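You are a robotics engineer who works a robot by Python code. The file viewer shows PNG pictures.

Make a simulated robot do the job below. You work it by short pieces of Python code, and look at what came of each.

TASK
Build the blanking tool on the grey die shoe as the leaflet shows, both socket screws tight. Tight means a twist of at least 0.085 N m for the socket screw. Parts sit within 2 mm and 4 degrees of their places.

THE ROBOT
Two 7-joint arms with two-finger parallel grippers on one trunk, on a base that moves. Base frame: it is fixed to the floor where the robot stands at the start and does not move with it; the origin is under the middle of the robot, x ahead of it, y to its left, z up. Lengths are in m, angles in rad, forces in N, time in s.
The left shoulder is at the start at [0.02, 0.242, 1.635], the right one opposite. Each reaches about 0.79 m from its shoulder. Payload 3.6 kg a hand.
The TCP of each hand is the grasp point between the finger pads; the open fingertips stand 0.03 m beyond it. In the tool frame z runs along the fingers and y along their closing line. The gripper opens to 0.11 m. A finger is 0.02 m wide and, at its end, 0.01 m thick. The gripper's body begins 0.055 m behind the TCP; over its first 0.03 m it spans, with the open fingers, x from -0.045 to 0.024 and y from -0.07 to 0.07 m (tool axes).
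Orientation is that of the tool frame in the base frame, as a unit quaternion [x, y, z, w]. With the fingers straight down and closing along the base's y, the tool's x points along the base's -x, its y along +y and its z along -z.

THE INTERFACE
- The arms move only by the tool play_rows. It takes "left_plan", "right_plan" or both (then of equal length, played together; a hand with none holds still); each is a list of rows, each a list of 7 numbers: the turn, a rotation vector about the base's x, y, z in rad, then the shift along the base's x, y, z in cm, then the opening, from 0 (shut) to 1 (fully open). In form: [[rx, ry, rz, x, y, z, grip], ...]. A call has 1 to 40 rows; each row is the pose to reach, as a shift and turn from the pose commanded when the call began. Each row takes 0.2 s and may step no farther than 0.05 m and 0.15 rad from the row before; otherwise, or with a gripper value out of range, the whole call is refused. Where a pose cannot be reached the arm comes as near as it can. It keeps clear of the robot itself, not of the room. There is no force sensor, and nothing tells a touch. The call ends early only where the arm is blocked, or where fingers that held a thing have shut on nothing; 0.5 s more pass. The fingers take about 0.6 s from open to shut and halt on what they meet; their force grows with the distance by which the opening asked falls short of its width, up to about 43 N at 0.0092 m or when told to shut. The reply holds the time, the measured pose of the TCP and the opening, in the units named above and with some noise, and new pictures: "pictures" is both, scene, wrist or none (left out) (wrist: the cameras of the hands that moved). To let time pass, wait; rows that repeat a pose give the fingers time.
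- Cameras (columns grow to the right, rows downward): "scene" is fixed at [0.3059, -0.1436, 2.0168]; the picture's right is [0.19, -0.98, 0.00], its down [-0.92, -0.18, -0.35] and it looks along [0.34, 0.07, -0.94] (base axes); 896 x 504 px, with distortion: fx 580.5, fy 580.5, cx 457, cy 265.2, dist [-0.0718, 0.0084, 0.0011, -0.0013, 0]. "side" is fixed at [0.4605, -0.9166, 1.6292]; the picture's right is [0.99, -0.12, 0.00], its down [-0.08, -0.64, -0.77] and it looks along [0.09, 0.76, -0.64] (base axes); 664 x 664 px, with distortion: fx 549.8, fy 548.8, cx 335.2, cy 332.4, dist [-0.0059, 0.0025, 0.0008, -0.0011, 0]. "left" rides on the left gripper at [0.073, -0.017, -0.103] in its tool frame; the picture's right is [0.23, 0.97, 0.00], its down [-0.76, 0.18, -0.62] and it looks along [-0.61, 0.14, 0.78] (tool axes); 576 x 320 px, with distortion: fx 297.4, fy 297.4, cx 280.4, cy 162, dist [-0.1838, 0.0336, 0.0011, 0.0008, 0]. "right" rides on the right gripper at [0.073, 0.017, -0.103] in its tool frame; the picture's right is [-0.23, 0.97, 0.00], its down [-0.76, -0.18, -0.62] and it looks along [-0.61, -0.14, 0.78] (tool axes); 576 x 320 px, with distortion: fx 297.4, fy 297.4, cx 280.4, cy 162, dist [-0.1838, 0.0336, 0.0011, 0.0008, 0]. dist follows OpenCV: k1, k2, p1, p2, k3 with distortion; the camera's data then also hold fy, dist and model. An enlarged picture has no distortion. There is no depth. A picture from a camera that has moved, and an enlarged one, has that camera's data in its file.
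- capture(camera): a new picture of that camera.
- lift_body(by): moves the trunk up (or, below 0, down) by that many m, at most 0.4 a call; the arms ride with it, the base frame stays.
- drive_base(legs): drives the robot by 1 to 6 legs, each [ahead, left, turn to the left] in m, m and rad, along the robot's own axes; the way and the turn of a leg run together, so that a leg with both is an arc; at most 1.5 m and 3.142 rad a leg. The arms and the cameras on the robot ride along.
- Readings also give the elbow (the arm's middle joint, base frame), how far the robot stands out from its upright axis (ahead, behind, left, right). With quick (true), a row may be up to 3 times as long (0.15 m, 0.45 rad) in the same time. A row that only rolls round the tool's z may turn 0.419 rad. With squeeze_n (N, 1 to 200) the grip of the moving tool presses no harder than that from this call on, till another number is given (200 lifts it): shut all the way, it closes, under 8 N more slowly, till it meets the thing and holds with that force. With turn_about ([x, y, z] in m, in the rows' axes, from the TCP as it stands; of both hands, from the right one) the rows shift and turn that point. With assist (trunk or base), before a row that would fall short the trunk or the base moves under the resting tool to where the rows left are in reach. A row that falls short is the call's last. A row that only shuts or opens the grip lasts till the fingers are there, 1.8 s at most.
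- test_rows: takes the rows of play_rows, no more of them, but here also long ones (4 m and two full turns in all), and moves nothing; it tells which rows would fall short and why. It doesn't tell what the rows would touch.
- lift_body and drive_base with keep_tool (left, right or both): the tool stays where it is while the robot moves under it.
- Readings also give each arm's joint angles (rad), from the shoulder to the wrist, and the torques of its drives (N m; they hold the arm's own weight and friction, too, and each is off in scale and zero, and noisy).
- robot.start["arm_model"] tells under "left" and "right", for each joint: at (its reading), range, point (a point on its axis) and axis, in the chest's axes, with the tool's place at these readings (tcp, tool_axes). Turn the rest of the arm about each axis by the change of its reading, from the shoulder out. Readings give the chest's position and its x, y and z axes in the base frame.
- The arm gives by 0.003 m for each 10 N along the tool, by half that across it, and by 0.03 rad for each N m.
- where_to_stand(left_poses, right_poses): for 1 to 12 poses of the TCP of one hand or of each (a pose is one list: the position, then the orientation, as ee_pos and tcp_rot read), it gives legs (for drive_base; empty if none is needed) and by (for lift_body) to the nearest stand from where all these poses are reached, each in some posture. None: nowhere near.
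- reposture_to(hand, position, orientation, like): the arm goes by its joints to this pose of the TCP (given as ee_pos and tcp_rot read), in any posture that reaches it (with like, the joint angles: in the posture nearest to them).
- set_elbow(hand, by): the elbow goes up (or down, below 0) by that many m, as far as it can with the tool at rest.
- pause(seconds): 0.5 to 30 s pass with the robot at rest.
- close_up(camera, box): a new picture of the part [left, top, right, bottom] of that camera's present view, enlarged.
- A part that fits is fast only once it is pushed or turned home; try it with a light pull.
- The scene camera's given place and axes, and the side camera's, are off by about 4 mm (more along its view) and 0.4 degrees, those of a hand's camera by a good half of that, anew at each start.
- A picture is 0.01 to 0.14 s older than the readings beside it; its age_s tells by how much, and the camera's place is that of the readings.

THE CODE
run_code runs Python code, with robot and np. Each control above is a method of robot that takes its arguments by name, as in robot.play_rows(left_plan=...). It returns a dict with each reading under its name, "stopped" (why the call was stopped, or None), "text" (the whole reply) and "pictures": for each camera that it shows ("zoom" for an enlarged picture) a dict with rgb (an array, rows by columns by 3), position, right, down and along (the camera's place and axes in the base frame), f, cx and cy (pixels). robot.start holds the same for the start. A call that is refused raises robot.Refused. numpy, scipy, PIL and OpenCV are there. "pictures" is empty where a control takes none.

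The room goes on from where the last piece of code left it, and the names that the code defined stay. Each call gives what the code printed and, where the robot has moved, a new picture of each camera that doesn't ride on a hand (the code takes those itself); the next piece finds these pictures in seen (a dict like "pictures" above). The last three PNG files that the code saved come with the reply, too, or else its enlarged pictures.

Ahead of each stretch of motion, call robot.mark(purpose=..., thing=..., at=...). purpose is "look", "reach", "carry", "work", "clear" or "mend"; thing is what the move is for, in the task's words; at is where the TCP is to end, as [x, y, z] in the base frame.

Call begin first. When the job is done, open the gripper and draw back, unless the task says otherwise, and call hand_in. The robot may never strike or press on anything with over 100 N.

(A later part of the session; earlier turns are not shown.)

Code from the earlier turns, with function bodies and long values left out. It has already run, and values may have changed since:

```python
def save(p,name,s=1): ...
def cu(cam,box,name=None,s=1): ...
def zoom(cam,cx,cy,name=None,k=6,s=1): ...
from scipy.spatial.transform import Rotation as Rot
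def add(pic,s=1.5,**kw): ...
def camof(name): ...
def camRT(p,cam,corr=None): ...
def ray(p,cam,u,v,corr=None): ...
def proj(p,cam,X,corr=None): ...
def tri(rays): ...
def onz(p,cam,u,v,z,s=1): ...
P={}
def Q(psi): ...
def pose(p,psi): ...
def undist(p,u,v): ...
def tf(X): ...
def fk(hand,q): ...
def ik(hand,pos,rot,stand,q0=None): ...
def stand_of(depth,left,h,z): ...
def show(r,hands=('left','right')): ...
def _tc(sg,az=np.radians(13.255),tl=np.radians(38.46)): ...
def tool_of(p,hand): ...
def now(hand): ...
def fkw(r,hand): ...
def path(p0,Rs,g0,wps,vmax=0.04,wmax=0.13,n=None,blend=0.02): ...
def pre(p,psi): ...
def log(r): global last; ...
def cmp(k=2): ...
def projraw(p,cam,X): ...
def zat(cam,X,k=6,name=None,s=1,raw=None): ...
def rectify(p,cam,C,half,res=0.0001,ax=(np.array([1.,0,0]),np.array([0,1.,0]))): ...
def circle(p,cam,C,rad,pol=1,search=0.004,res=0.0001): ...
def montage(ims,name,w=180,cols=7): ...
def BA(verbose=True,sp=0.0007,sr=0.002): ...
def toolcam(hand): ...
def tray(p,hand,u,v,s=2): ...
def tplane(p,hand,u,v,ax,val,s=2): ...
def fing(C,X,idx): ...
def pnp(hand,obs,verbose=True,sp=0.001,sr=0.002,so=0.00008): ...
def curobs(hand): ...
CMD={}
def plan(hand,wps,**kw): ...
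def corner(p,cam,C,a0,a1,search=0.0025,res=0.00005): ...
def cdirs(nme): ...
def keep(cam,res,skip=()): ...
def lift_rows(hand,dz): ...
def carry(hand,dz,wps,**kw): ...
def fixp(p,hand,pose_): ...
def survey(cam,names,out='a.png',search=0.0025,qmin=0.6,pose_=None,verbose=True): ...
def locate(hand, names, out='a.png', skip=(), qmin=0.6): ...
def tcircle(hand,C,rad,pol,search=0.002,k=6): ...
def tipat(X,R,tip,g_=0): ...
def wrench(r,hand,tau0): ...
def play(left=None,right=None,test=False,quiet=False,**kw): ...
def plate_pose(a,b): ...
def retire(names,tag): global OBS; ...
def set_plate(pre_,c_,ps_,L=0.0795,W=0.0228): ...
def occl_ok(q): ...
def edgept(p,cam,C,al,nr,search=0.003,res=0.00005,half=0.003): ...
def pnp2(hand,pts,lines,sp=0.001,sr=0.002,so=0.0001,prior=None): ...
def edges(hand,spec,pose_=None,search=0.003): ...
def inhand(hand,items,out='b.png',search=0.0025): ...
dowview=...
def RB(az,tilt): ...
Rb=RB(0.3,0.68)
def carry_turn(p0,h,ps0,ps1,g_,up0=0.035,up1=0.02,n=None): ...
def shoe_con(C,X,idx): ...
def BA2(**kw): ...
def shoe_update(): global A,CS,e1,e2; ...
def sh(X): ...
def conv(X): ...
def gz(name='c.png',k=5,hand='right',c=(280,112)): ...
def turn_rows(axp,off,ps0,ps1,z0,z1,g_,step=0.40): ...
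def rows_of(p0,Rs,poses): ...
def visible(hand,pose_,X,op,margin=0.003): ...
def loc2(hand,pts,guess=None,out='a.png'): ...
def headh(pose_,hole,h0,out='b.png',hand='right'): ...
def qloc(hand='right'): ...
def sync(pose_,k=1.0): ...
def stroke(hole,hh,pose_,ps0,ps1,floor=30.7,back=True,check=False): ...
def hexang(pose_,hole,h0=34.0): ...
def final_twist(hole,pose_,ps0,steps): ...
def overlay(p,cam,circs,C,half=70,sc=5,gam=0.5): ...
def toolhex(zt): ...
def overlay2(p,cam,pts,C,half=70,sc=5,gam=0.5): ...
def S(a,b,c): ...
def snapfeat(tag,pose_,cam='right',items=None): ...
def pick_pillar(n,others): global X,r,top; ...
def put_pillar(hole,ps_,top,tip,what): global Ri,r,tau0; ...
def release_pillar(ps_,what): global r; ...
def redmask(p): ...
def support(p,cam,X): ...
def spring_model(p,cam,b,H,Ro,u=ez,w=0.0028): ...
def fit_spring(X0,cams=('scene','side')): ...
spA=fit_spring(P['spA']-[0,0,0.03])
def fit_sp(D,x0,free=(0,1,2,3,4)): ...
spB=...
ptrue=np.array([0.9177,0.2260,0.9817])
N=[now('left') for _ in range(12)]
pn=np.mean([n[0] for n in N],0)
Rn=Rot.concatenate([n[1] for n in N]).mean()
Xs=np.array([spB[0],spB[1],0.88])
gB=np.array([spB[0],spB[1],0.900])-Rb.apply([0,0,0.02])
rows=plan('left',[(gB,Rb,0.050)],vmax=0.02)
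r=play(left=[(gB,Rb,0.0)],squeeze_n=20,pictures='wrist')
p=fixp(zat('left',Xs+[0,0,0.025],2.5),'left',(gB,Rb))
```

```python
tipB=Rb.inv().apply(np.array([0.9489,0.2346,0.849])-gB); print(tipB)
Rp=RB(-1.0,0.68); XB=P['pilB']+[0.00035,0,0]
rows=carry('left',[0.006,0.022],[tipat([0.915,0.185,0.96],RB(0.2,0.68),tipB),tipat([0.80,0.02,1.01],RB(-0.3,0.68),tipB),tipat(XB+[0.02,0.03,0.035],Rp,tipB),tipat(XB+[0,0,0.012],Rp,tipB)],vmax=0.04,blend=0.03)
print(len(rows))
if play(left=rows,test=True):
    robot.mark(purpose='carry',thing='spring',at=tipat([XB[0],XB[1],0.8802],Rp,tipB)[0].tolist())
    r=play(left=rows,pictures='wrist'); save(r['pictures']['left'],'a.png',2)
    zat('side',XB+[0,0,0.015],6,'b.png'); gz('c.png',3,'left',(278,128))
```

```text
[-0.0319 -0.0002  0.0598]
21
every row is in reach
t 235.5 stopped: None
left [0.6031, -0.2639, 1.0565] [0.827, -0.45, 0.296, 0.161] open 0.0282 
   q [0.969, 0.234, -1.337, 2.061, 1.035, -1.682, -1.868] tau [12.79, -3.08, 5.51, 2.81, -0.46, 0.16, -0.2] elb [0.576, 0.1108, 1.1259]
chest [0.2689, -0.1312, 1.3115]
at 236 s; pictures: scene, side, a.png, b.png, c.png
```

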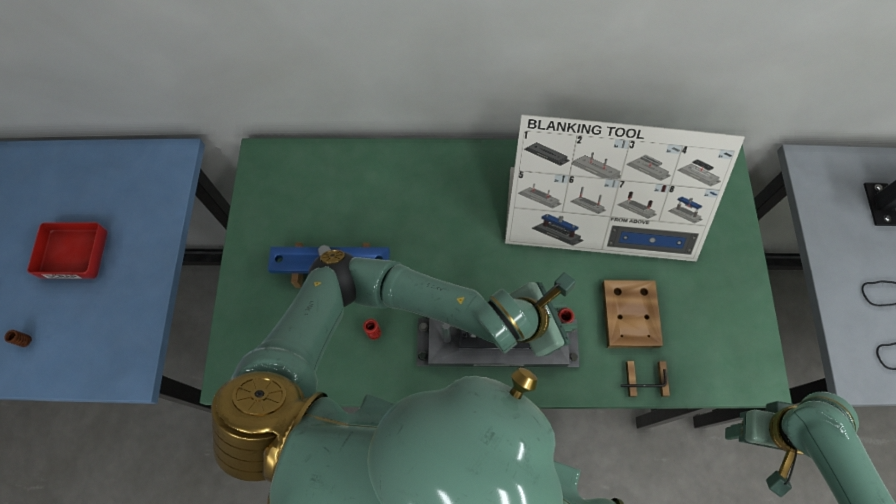

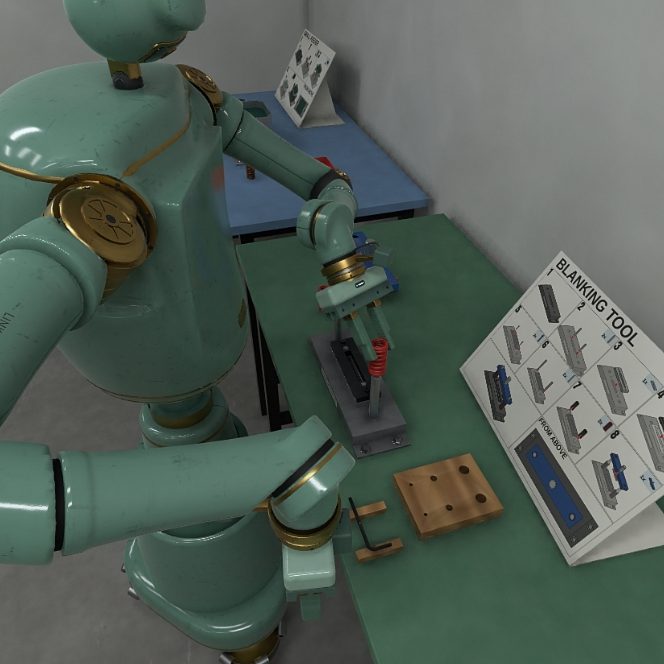

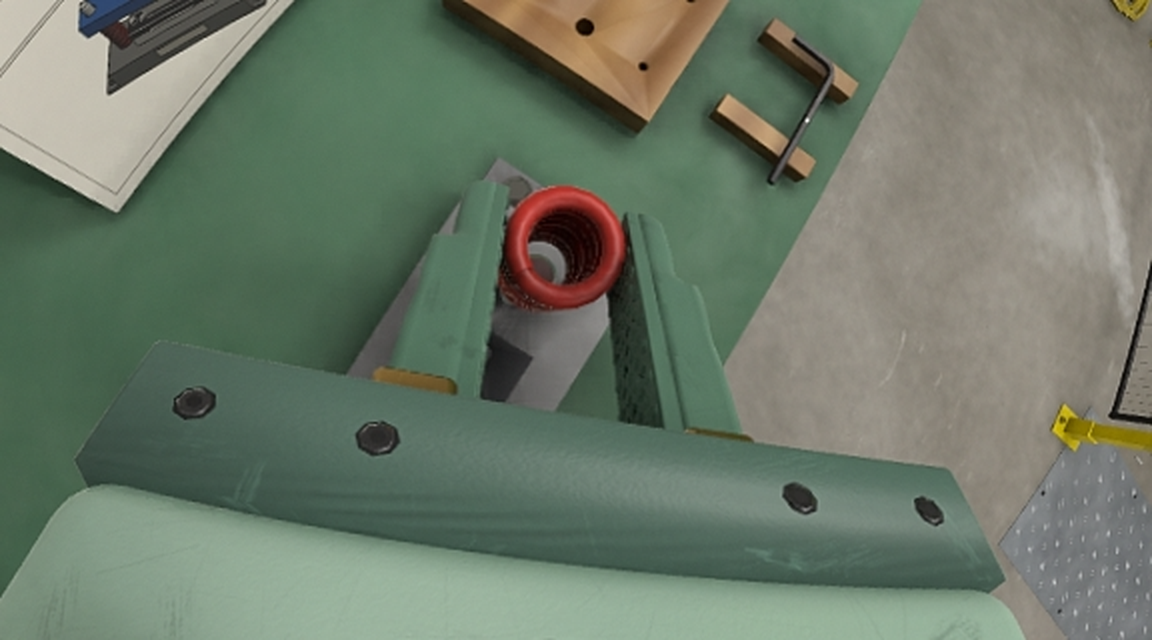

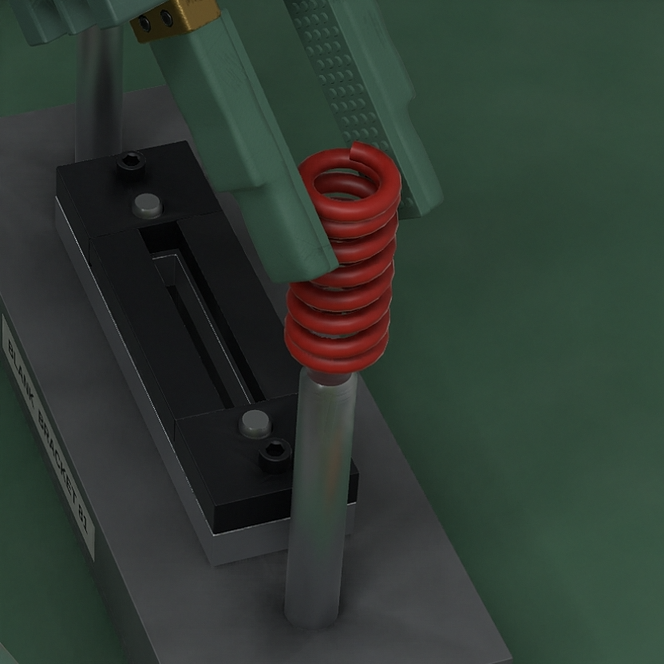

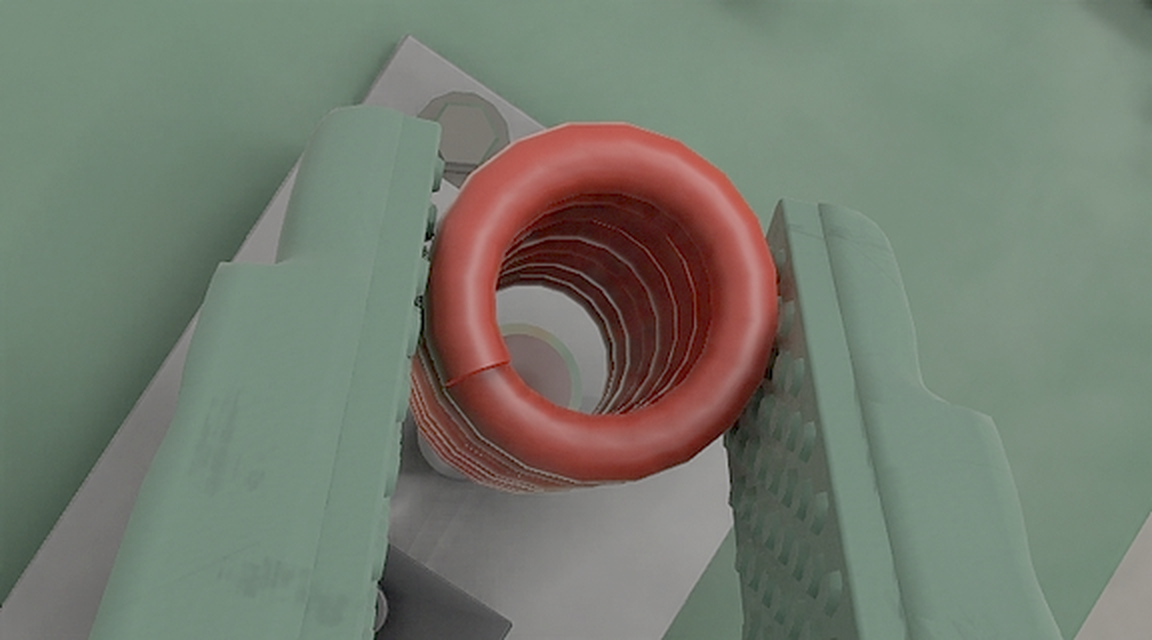

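```python
N=[now('left') for _ in range(12)]
pn=np.mean([n[0] for n in N],0); Rn=Rot.concatenate([n[1] for n in N]).mean()
print(pn,CMD['left'][0],(Rn*Rp.inv()).as_rotvec())
pose=(CMD['left'][0],Rn)
dowview(pose,'a.png',XB,(0.0064,0.008),'left',0.016)
bot=pose[0]+Rn.apply(tipB); print(bot)
dowview(pose,'b.png',bot+[0,0,0.0028],(0.0088,0.0143),'left',0.016)
ps_=zat('side',XB+[0,0,0.03],6); pc=zat('scene',XB+[0,0,0.04],6,'c.png',2)
f=fit_sp([(ps_,'side',support(ps_,'side',XB+[0,0,0.04]))],np.r_[bot,spB[3:]],(0,1))
f=fit_sp([(ps_,'side',support(ps_,'side',XB+[0,0,0.04])),(pc,'scene',support(pc,'scene',XB+[0,0,0.04]))],np.r_[bot,spB[3:]],(0,1,2))
```

```text
[ 0.6029 -0.2653  1.0567] [ 0.6031 -0.2641  1.0584] [-0.003  -0.0041  0.0027]
[ 0.6105 -0.2749  0.9919]
spring [ 0.611  -0.276   0.9919  0.0628  0.0143] med res 0.61 6.2
spring [ 0.6111 -0.2753  0.9912  0.0628  0.0143] med res 0.81 57.6
at 236 s; pictures: a.png, b.png, c.png
```

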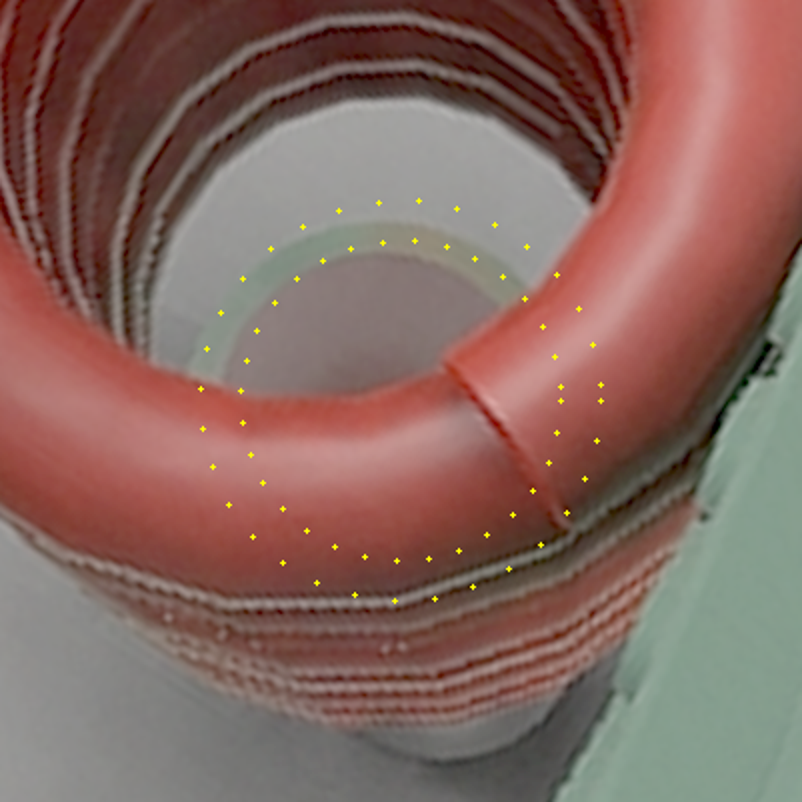

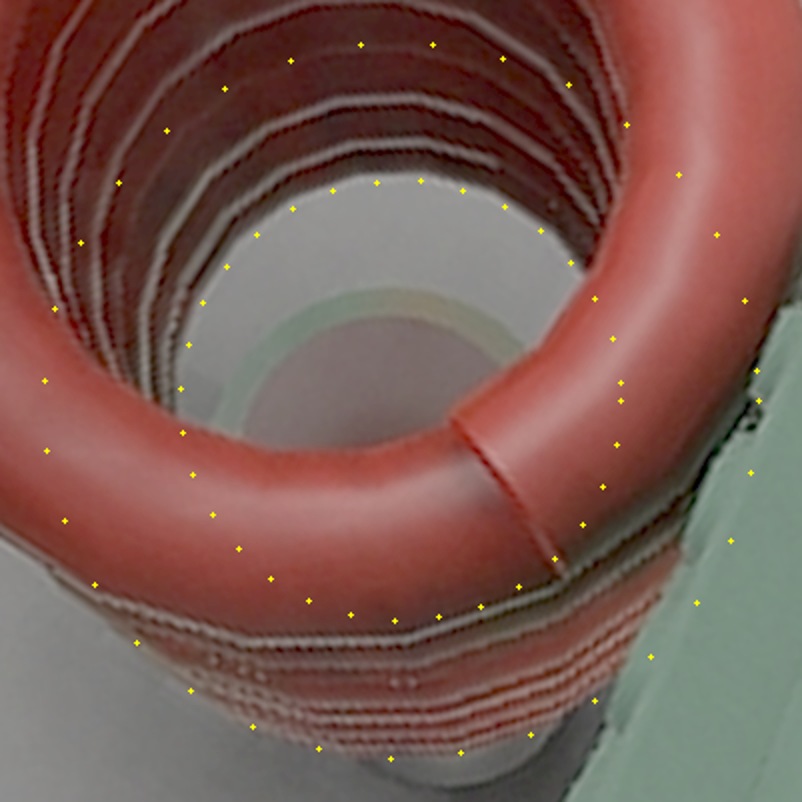

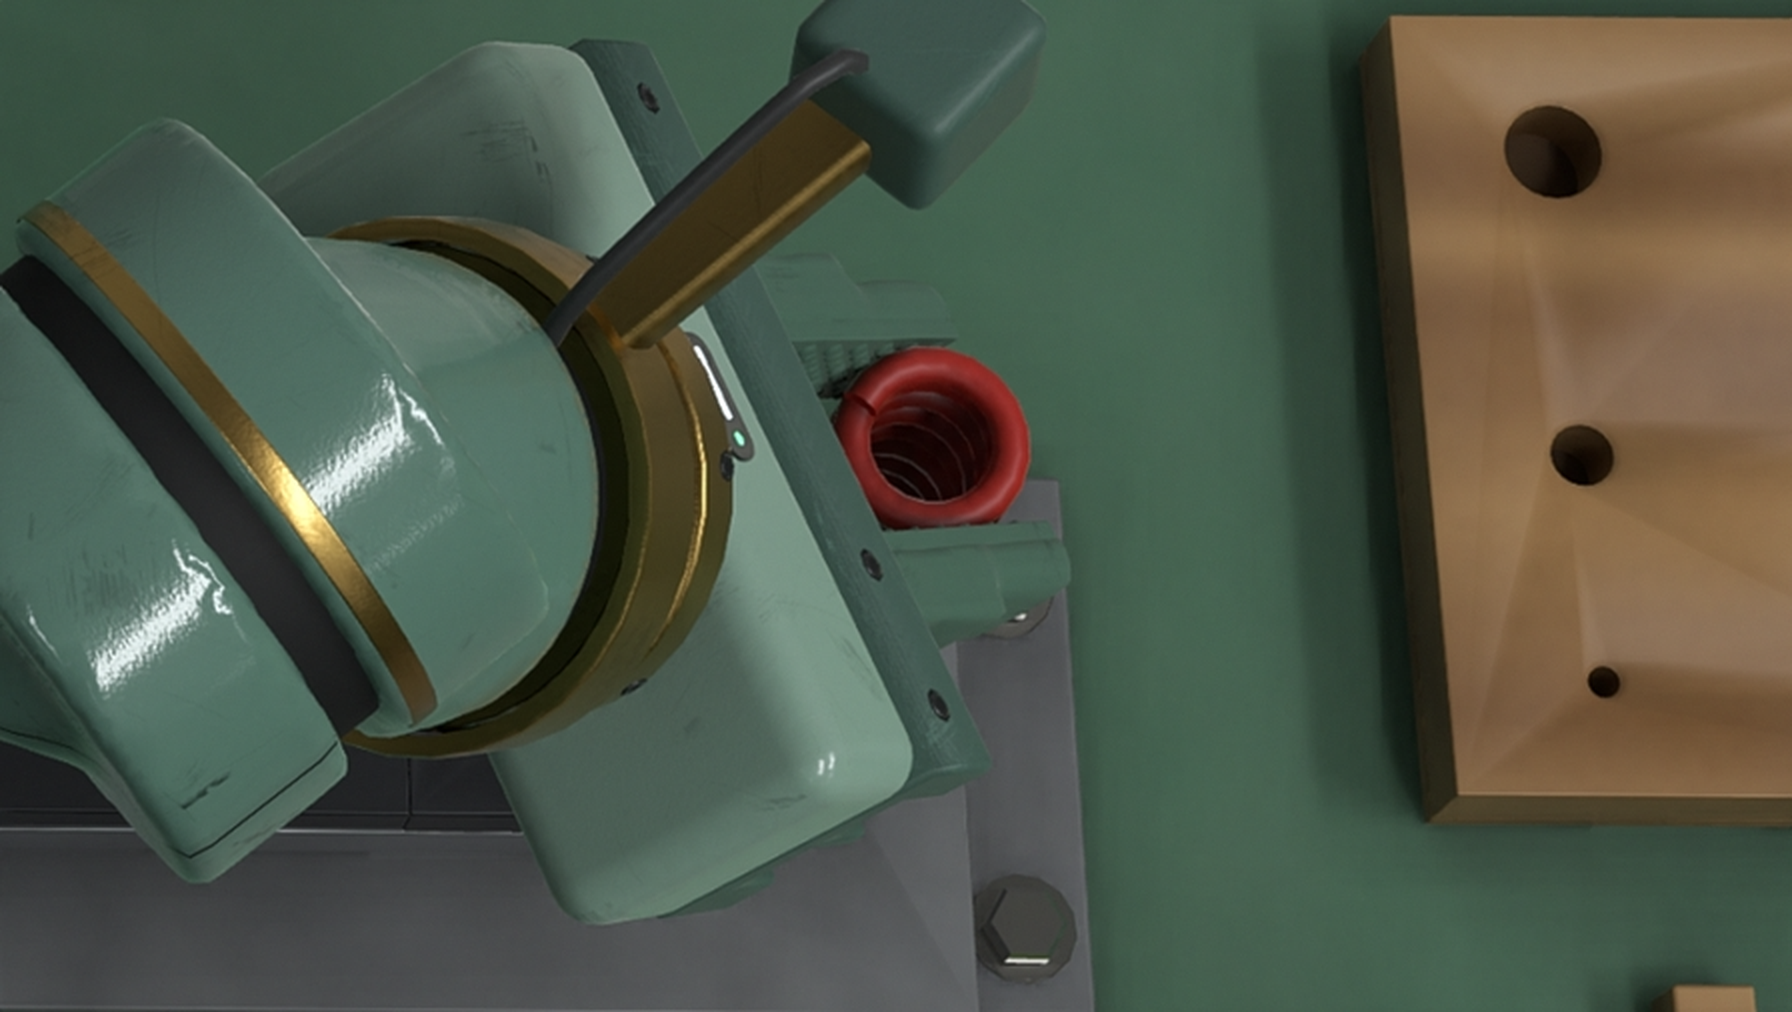

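```python
CMD['left'][0]=CMD['left'][0]+[0.00066,-0.0003,-0.0007]; CMD['left'][1]=Rn
tipB=tipB+Rn.inv().apply([-0.00005,-0.0002,0])
tau0=np.array(last['left_joint torques'])
rows=[tipat(XB+[0,0,d],Rp,tipB) for d in (0.008,0.004,0.001,-0.003,-0.008,-0.012)]
r=play(left=rows); print(wrench(r,'left',tau0))
zat('side',XB+[0,0,0.0],6,'b.png'); gz('c.png',3,'left',(278,128))
```

```text
t 237.8 stopped: None
left [0.6041, -0.2646, 1.0355] [0.827, -0.453, 0.291, 0.161] open 0.0282 
   q [0.939, 0.248, -1.363, 2.033, 0.981, -1.618, -1.906] tau [12.87, -2.97, 5.6, 3.03, -0.35, 0.09, -0.16] elb [0.5737, 0.1146, 1.12]
chest [0.2689, -0.1313, 1.3115]
[-0.5  1.1  0.8]
at 238 s; pictures: scene, side, b.png, c.png
```

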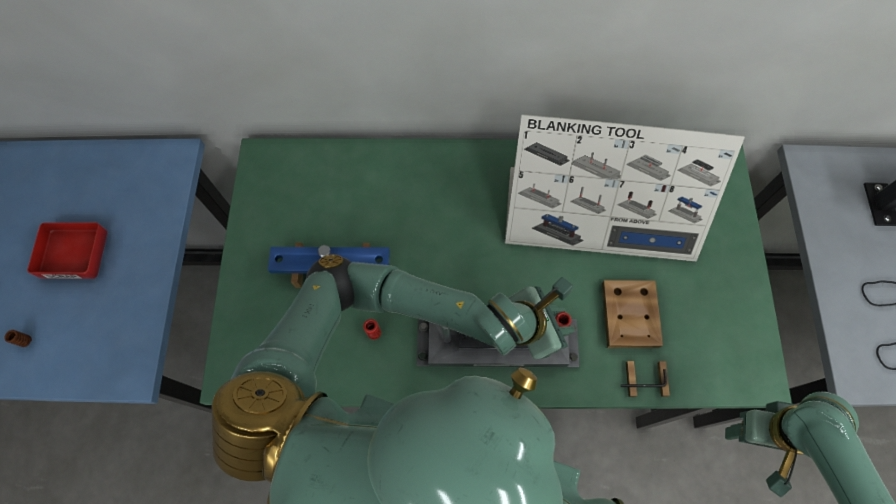

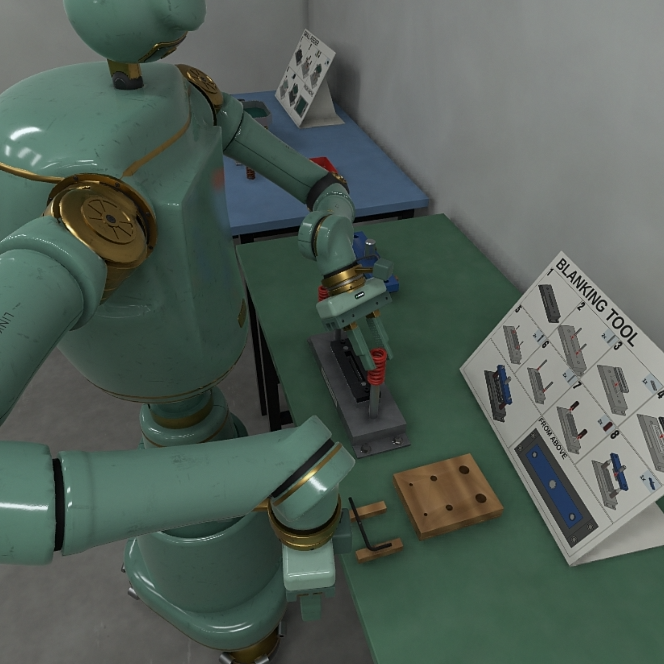

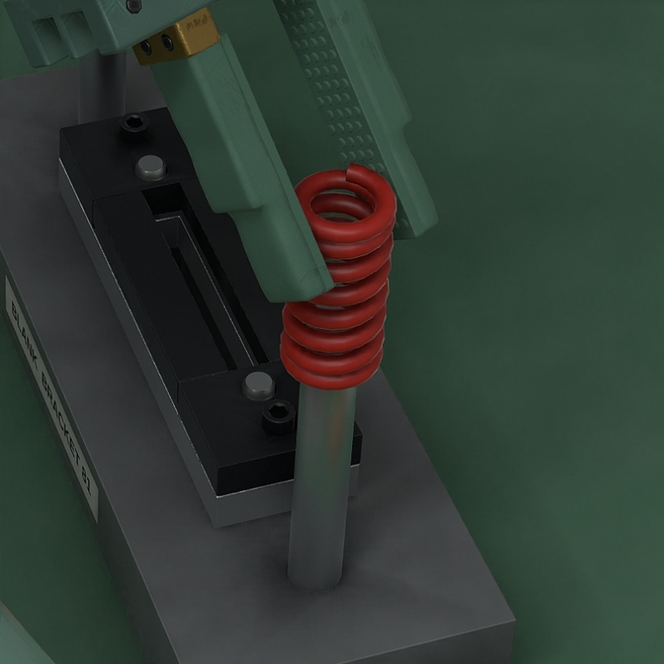

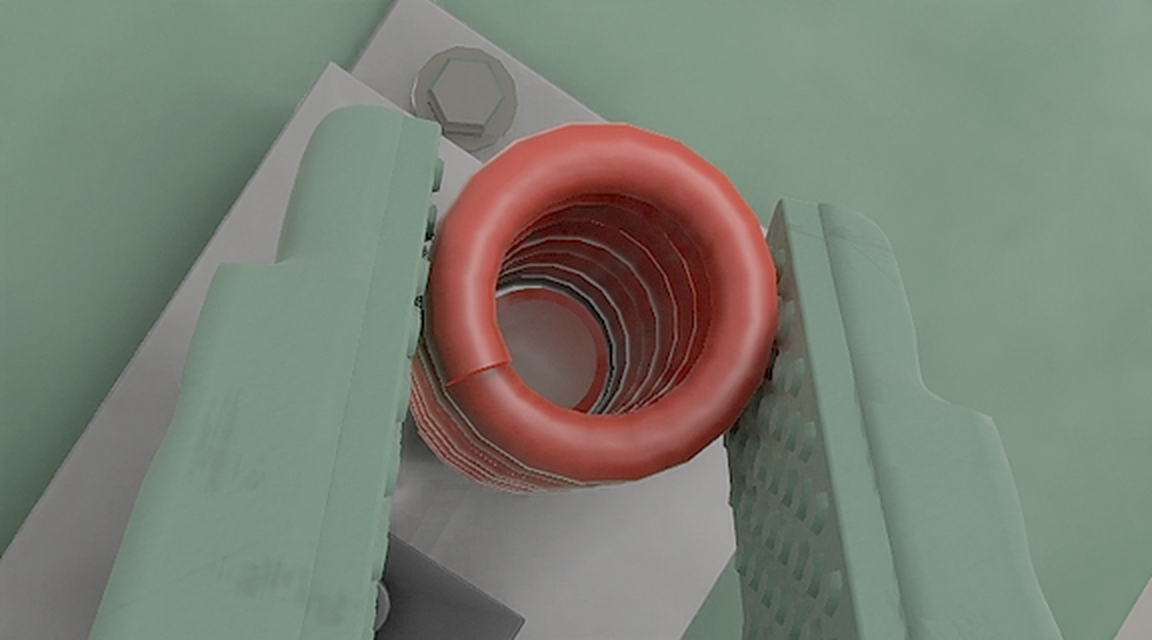

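```python
rows=plan('left',[tipat([XB[0]-0.0002,XB[1],0.8802-0.0003],Rp,tipB)],vmax=0.014)
if play(left=rows,test=True):
    r=play(left=rows); print(wrench(r,'left',tau0))
    ps_=zat('side',XB+[0,0,-0.05],6,'b.png'); gz('c.png',2,'left',(278,128))
    f=fit_sp([(ps_,'side',support(ps_,'side',XB+[0,0,-0.07]))],np.r_[XB[:2],0.8802,spB[3:]],(0,2))
```

```text
every row is in reach
t 239.9 stopped: None
left [0.6026, -0.2644, 0.9489] [0.828, -0.452, 0.292, 0.159] open 0.0282 
   q [0.812, 0.262, -1.456, 1.864, 0.724, -1.346, -2.03] tau [10.86, -3.17, 4.42, 3.93, -0.25, 0.21, -0.07] elb [0.5447, 0.1232, 1.0886]
chest [0.269, -0.1313, 1.3113]
[-4.6  3.2  0.9]
spring [ 0.6106 -0.2747  0.8813  0.0628  0.0143] med res 0.79 9.2
at 240 s; pictures: scene, side, b.png, c.png
```

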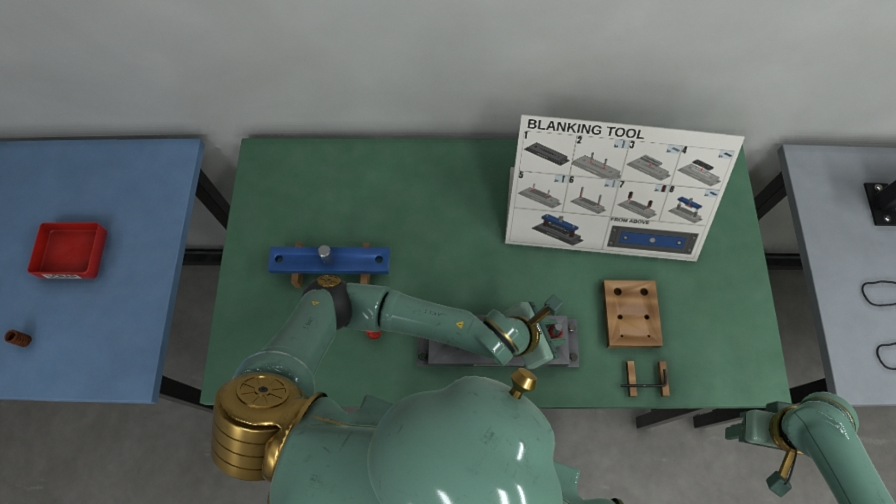

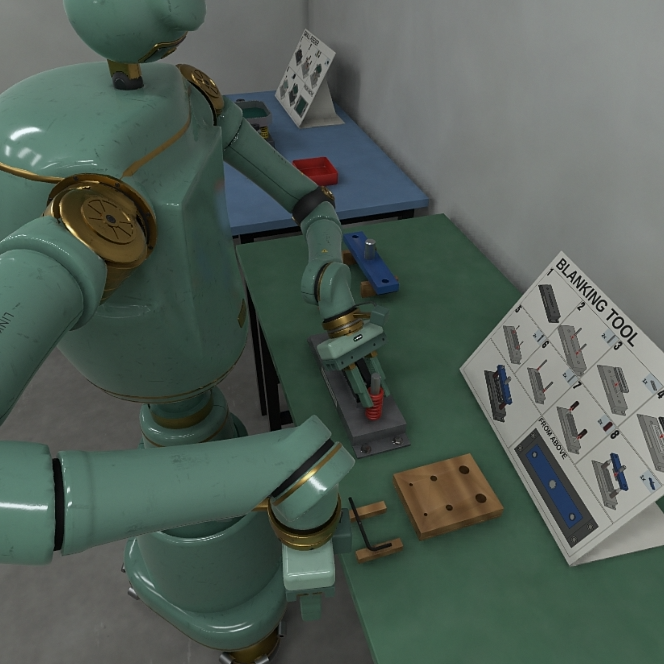

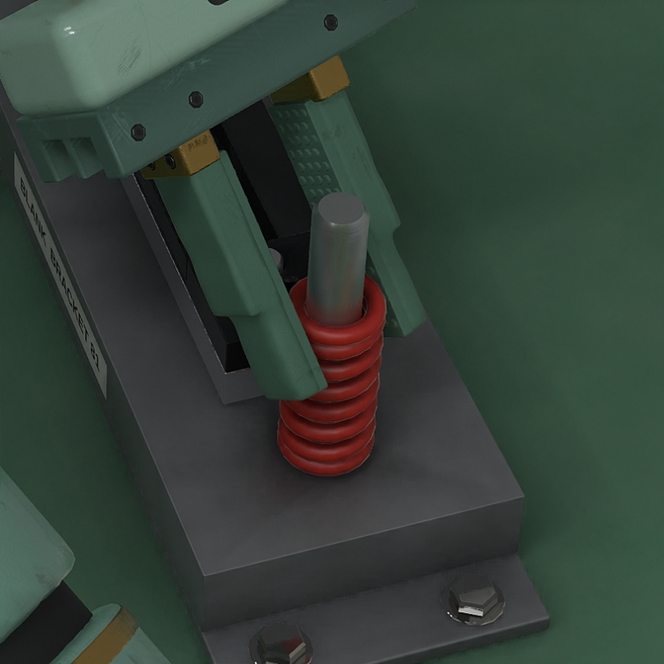

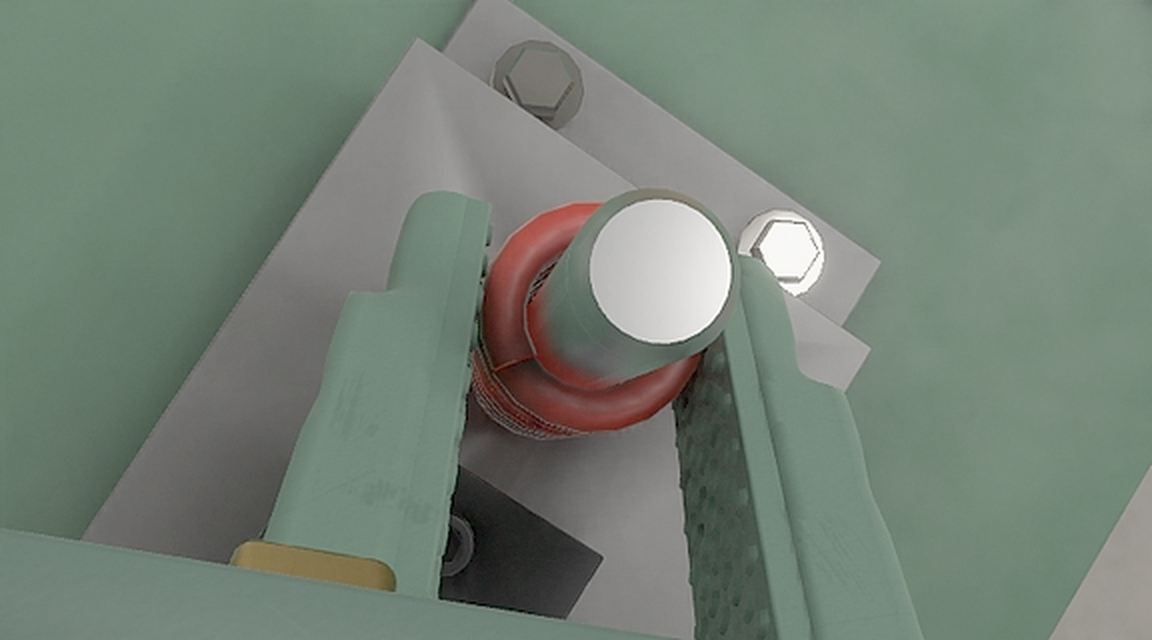

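```python
print([j['range'] for j in robot.start['arm_model']['left']['joints']] if 'joints' in robot.start['arm_model']['left'] else robot.start['arm_model']['left'].keys())
Ra=RB(0.3,0.0); p0=CMD['left'][0].copy()
gA=np.array([spA[0],spA[1],0.9166]); XA=P['pilA']+[0.00035,0,0]
r1=[(p0,Rp,0.05)]
up=p0+[-0.018,0.028,0.075]
r2=path(p0,Rp,0.05,[(up,Rp,0.05),([0.575,-0.16,1.05],RB(-0.6,0.45),0.055),([0.565,0.0,1.045],RB(0.1,0.1),0.055),(gA+[0,-0.008,0.085],Ra,0.055),(gA+[0,0,0.045],Ra,0.055)],vmax=0.04,blend=0.02)
print(len(r2))
ok=play(left=r1+r2+[(gA,Ra,0.05),(gA+[0,0,0.15],Ra,0.05),([XA[0],XA[1],gA[2]+0.145],Ra,0.05),([XA[0],XA[1],gA[2]+0.031],Ra,0.05)],test=True)
for q in r2: print(np.round(q[0],3),np.round(q[0]+q[1].apply([0,0,0.03]),3))
```

```text
dict_keys(['at', 'range', 'point', 'axis', 'slides', 'tcp', 'tool_axes'])
17
every row is in reach
[ 0.6   -0.259  0.96 ] [ 0.61  -0.275  0.937]
[ 0.593 -0.248  0.988] [ 0.603 -0.264  0.965]
[ 0.586 -0.234  1.018] [ 0.596 -0.25   0.995]
[ 0.582 -0.214  1.03 ] [ 0.593 -0.228  1.005]
[ 0.579 -0.194  1.037] [ 0.59  -0.205  1.012]
[ 0.577 -0.173  1.045] [ 0.588 -0.182  1.019]
[ 0.574 -0.151  1.05 ] [ 0.585 -0.158  1.022]
[ 0.573 -0.126  1.049] [ 0.583 -0.131  1.021]
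[ 0.571 -0.1    1.048] [ 0.58  -0.104  1.02 ]
[ 0.57  -0.074  1.047] [ 0.577 -0.077  1.018]
[ 0.568 -0.049  1.047] [ 0.574 -0.05   1.017]
[ 0.566 -0.023  1.046] [ 0.571 -0.024  1.016]
[0.565 0.004 1.041] [0.568 0.004 1.011]
[0.563 0.036 1.024] [0.565 0.036 0.994]
[0.561 0.066 1.003] [0.562 0.066 0.973]
[0.561 0.078 0.977] [0.561 0.078 0.947]
[0.561 0.081 0.962] [0.561 0.081 0.932]
at 240 s; pictures: scene, side
```

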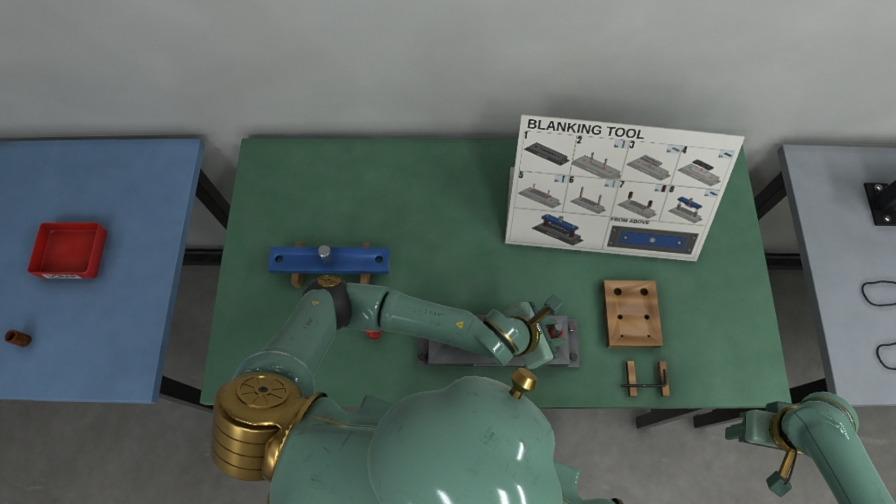

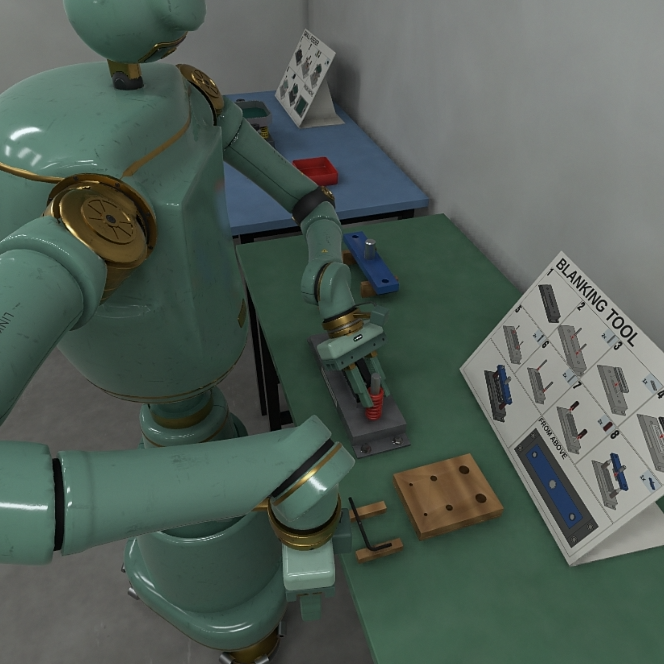

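```python
robot.mark(purpose='clear',thing='spring',at=p0.tolist())
play(left=r1,quiet=True)
robot.mark(purpose='reach',thing='spring',at=gA.tolist())
r=play(left=r2,pictures='wrist'); save(r['pictures']['left'],'a.png',2)
def avgpose(hand,n=12):
    N=[now(hand) for _ in range(n)]
    return np.mean([n[0] for n in N],0),Rot.concatenate([n[1] for n in N]).mean()
pn,Rn=avgpose('left'); print(pn,CMD['left'][0],(Rn*Ra.inv()).as_rotvec())
Xs=np.array([spA[0],spA[1],0.88])
p=fixp(zat('left',Xs,2.5),'left',(CMD['left'][0],Rn))
x0=np.r_[spA[:2],spB[2:]]
f=fit_sp([(p,'left',support(p,'left',Xs))],x0,(0,1))
ps_=zat('side',Xs,6,'b.png'); f=fit_sp([(ps_,'side',support(ps_,'side',Xs))],x0,(0,1))
ps_=zat('side',XB+[0,0,-0.05],6,'c.png')
f=fit_sp([(ps_,'side',support(ps_,'side',XB+[0,0,-0.07]))],np.r_[XB[:2],0.8802,spB[3:]],(0,2))
```

```text
t 244.3 stopped: None
left [0.5605, 0.0799, 0.9637] [0.989, 0.149, 0.001, 0.004] open 0.0542 
   q [0.674, 1.11, -1.154, 2.356, 1.546, -1.831, -0.948] tau [7.53, 4.62, 4.35, 2.05, 0.04, -0.04, -0.2] elb [0.4665, 0.3546, 1.1866]
chest [0.2689, -0.1311, 1.311]
[0.5602 0.0795 0.9639] [0.561  0.0808 0.9616] [-0.0057 -0.0005 -0.0055]
spring [0.5613 0.0812 0.8488 0.0628 0.0143] med res 0.63 3.0
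spring [0.5605 0.0798 0.8488 0.0628 0.0143] med res 2.51 8.7
spring [ 0.6096 -0.2747  0.8816  0.0628  0.0143] med res 0.63 9.9
at 244 s; pictures: scene, side, a.png, b.png, c.png
```

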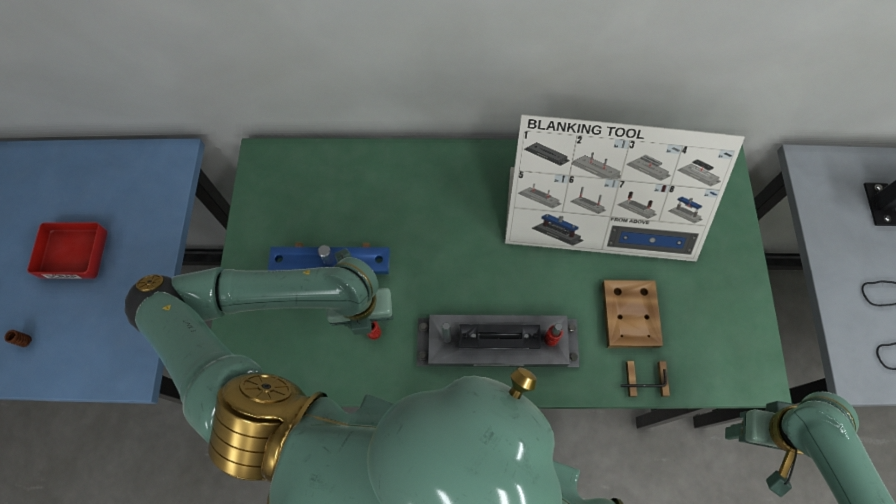

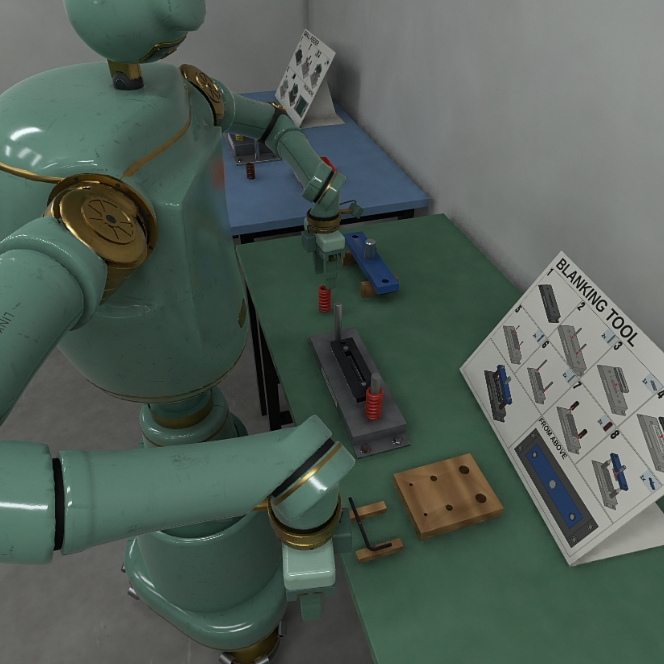

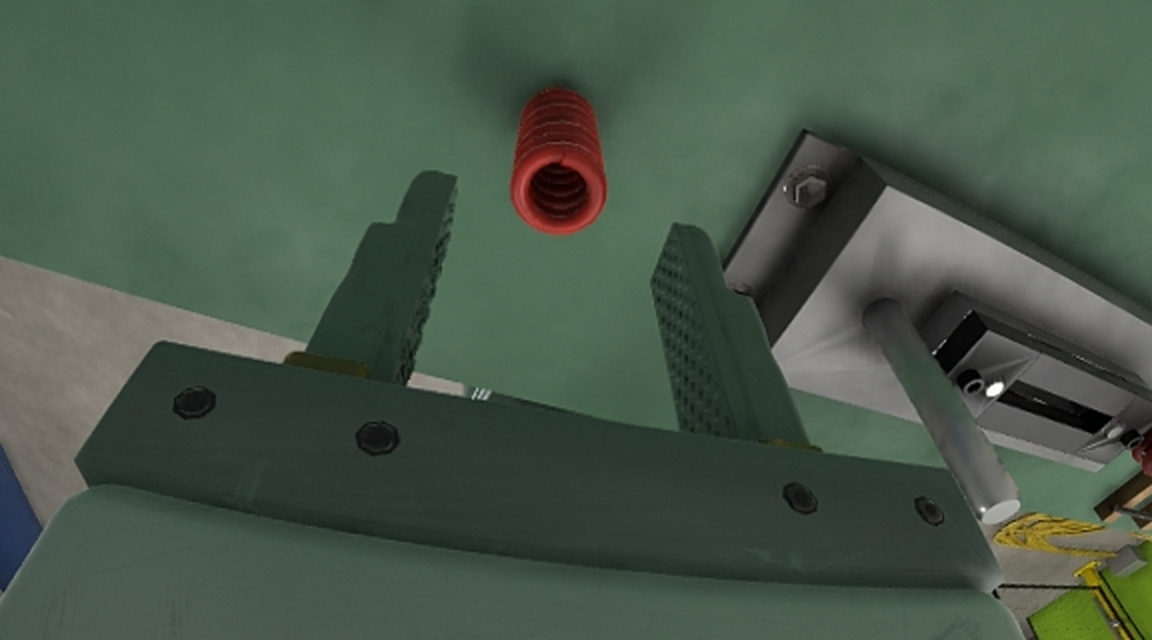

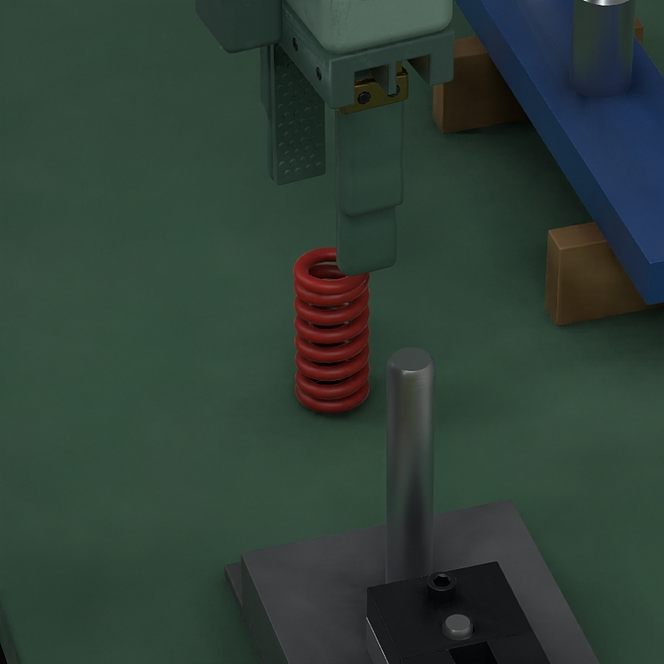

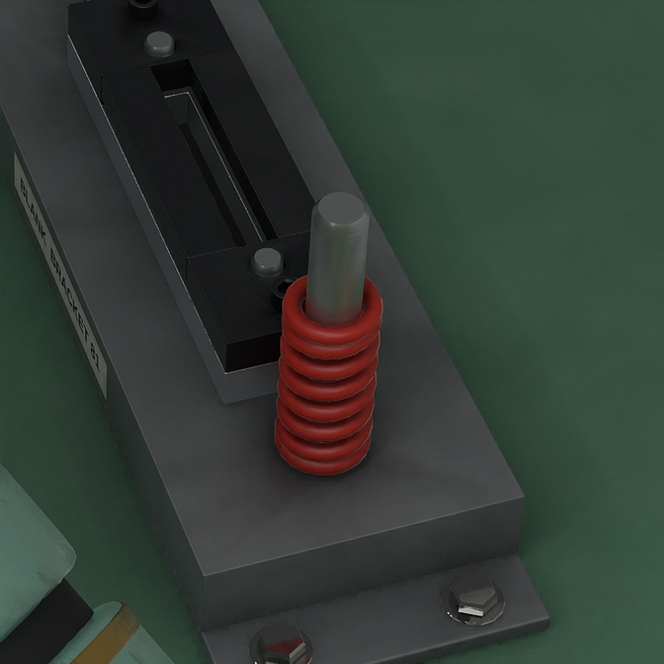

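```python
f=fit_sp([(p,'left',support(p,'left',Xs))],x0,(0,1,2))
CMD['left'][1]=Rn; CMD['left'][0]=CMD['left'][0]+[-0.0001,-0.0004,0.0008]
rows=plan('left',[(gA,Ra,0.048)],vmax=0.018)
r=play(left=rows,pictures='wrist'); save(r['pictures']['left'],'a.png',2)
pn,Rn=avgpose('left'); print(pn,CMD['left'][0],(Rn*Ra.inv()).as_rotvec())
p=fixp(zat('left',Xs+[0,0,0.01],2),'left',(CMD['left'][0],Rn))
f=fit_sp([(p,'left',support(p,'left',Xs))],x0,(0,1)); f=fit_sp([(p,'left',support(p,'left',Xs))],x0,(0,1,2))
ps_=zat('side',Xs,6,'b.png')
```

```text
spring [0.5606 0.0808 0.8471 0.0628 0.0143] med res 0.43 2.0
t 245.9 stopped: None
left [0.5596, 0.0815, 0.9176] [0.988, 0.152, -0.002, -0.002] open 0.0473 
   q [0.586, 1.056, -1.185, 2.246, 1.391, -1.737, -1.018] tau [7.93, 5.09, 4.27, 3.15, 0.05, -0.13, -0.11] elb [0.4591, 0.3445, 1.1636]
chest [0.2689, -0.1311, 1.311]
[0.5606 0.0811 0.9166] [0.561  0.0808 0.9166] [0.0014 0.002  0.0029]
spring [0.561  0.0807 0.8488 0.0628 0.0143] med res 0.41 2.5
spring [0.5607 0.0805 0.8482 0.0628 0.0143] med res 0.39 2.0
at 246 s; pictures: scene, side, a.png, b.png
```

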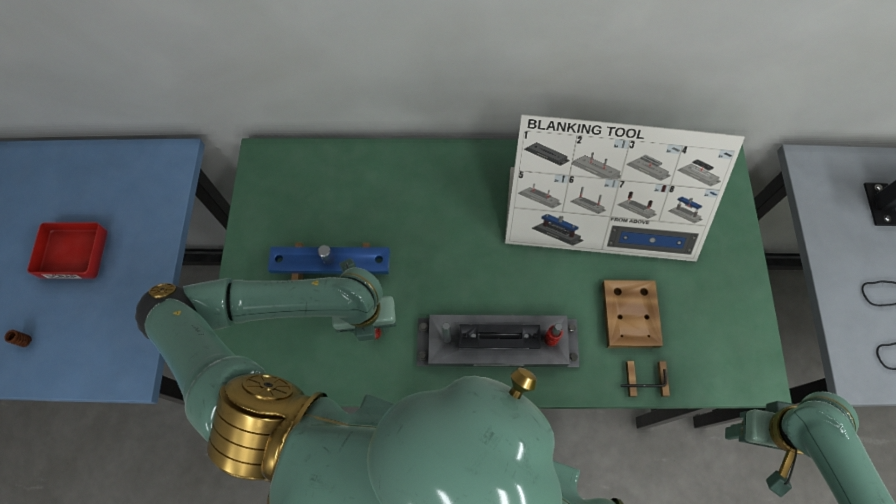

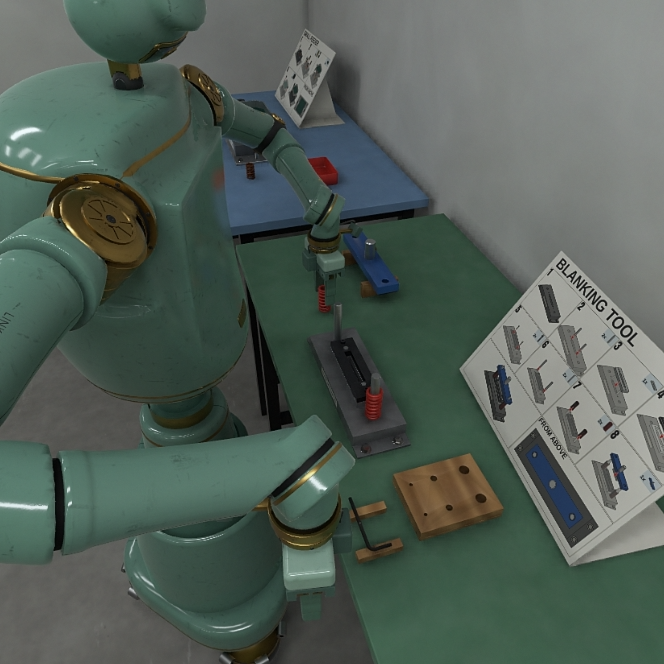

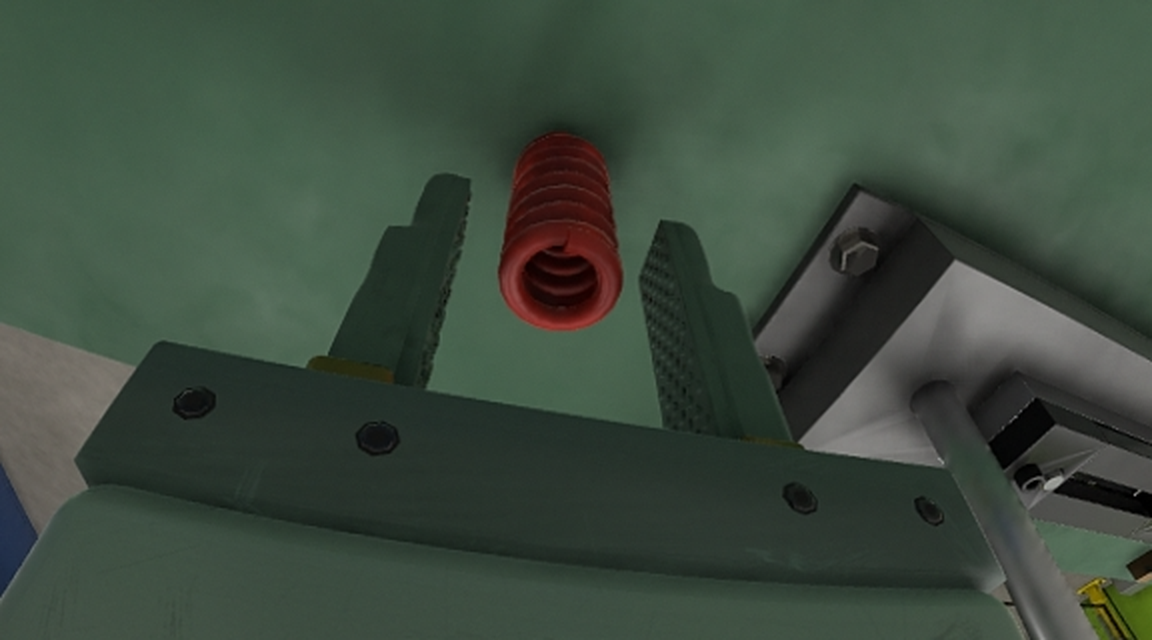

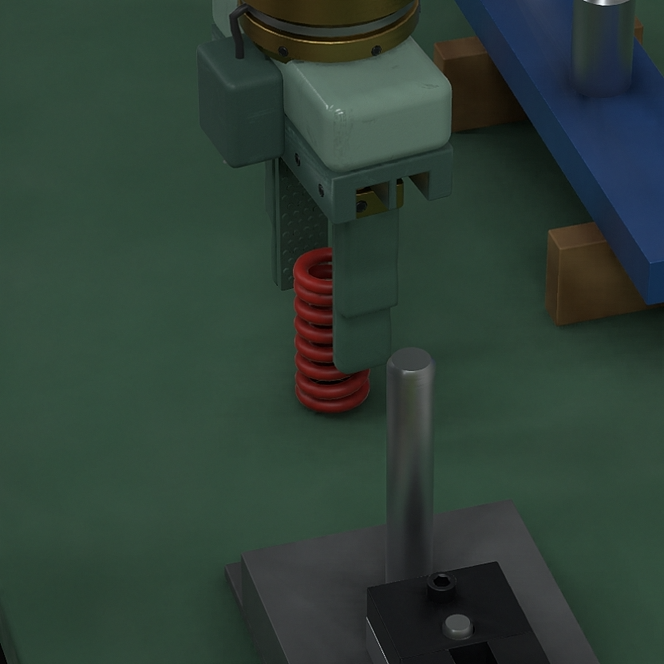

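```python
r=play(left=[(gA,Ra,0.0)],squeeze_n=20)
op=r['left_opening'] if 'left_opening' in r else [v for k,v in r.items() if k.startswith('left') and ('open' in k or 'grip' in k)]
print(op)
p=fixp(zat('left',Xs+[0,0,0.01],2),'left',(CMD['left'][0],Rn))
f=fit_sp([(p,'left',support(p,'left',Xs))],np.r_[x0[:2],0.8485,x0[3:]],(0,1))
tipA=Rn.inv().apply(f[:3]-gA); print(tipA)
Ra2=RB(0.6,0.0)
rows=carry('left',[0.006,0.025],[tipat([0.562,0.068,0.96],RB(0.4,0),tipA),tipat([0.566,0.015,1.012],RB(0.5,0),tipA),tipat(XA+[0,0.012,0.032],Ra2,tipA),tipat(XA+[0,0,0.016],Ra2,tipA)],vmax=0.035,blend=0.02)
for q in rows: print(np.round(q[0]+q[1].apply(tipA),3))
if np.linalg.norm(tipA[:2])<0.002 and play(left=rows,test=True):
    robot.mark(purpose='carry',thing='spring',at=tipat([XA[0],XA[1],0.8802],Ra2,tipA)[0].tolist())
    r=play(left=rows,pictures='wrist'); save(r['pictures']['left'],'a.png',2)
    ps_=zat('side',XA+[0,0,0.015],6,'b.png')
```

```text
t 247.5 stopped: None
left [0.5598, 0.0818, 0.9173] [0.988, 0.152, -0.003, -0.002] open 0.0284 
   q [0.586, 1.056, -1.185, 2.243, 1.395, -1.737, -1.019] tau [8.26, 4.56, 4.2, 2.75, -0.02, -0.02, -0.2] elb [0.4613, 0.3462, 1.1647]
chest [0.2689, -0.1311, 1.311]
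0.0284
spring [0.5604 0.0806 0.8485 0.0628 0.0143] med res 0.53 2.6
[-0.0005  0.0001  0.0681]
[0.561 0.081 0.854]
[0.561 0.081 0.873]
[0.561 0.079 0.887]
[0.561 0.075 0.914]
[0.562 0.069 0.948]
[0.563 0.052 0.976]
[0.565 0.027 1.   ]
[ 0.567 -0.003  1.012]
[ 0.57  -0.037  1.012]
[ 0.572 -0.061  1.006]
[ 0.572 -0.07   0.996]
every row is in reach
t 250.2 stopped: None
left [0.5703, -0.0699, 1.0634] [0.954, 0.299, -0.002, -0.002] open 0.0284 
   q [1.21, 0.586, -1.353, 2.265, 2.079, -2.215, 0.014] tau [13.13, -0.02, 5.45, 1.25, 0.06, -0.05, -0.09] elb [0.5965, 0.2132, 1.2051]
chest [0.2689, -0.1311, 1.311]
at 250 s; pictures: scene, side, a.png, b.png
```

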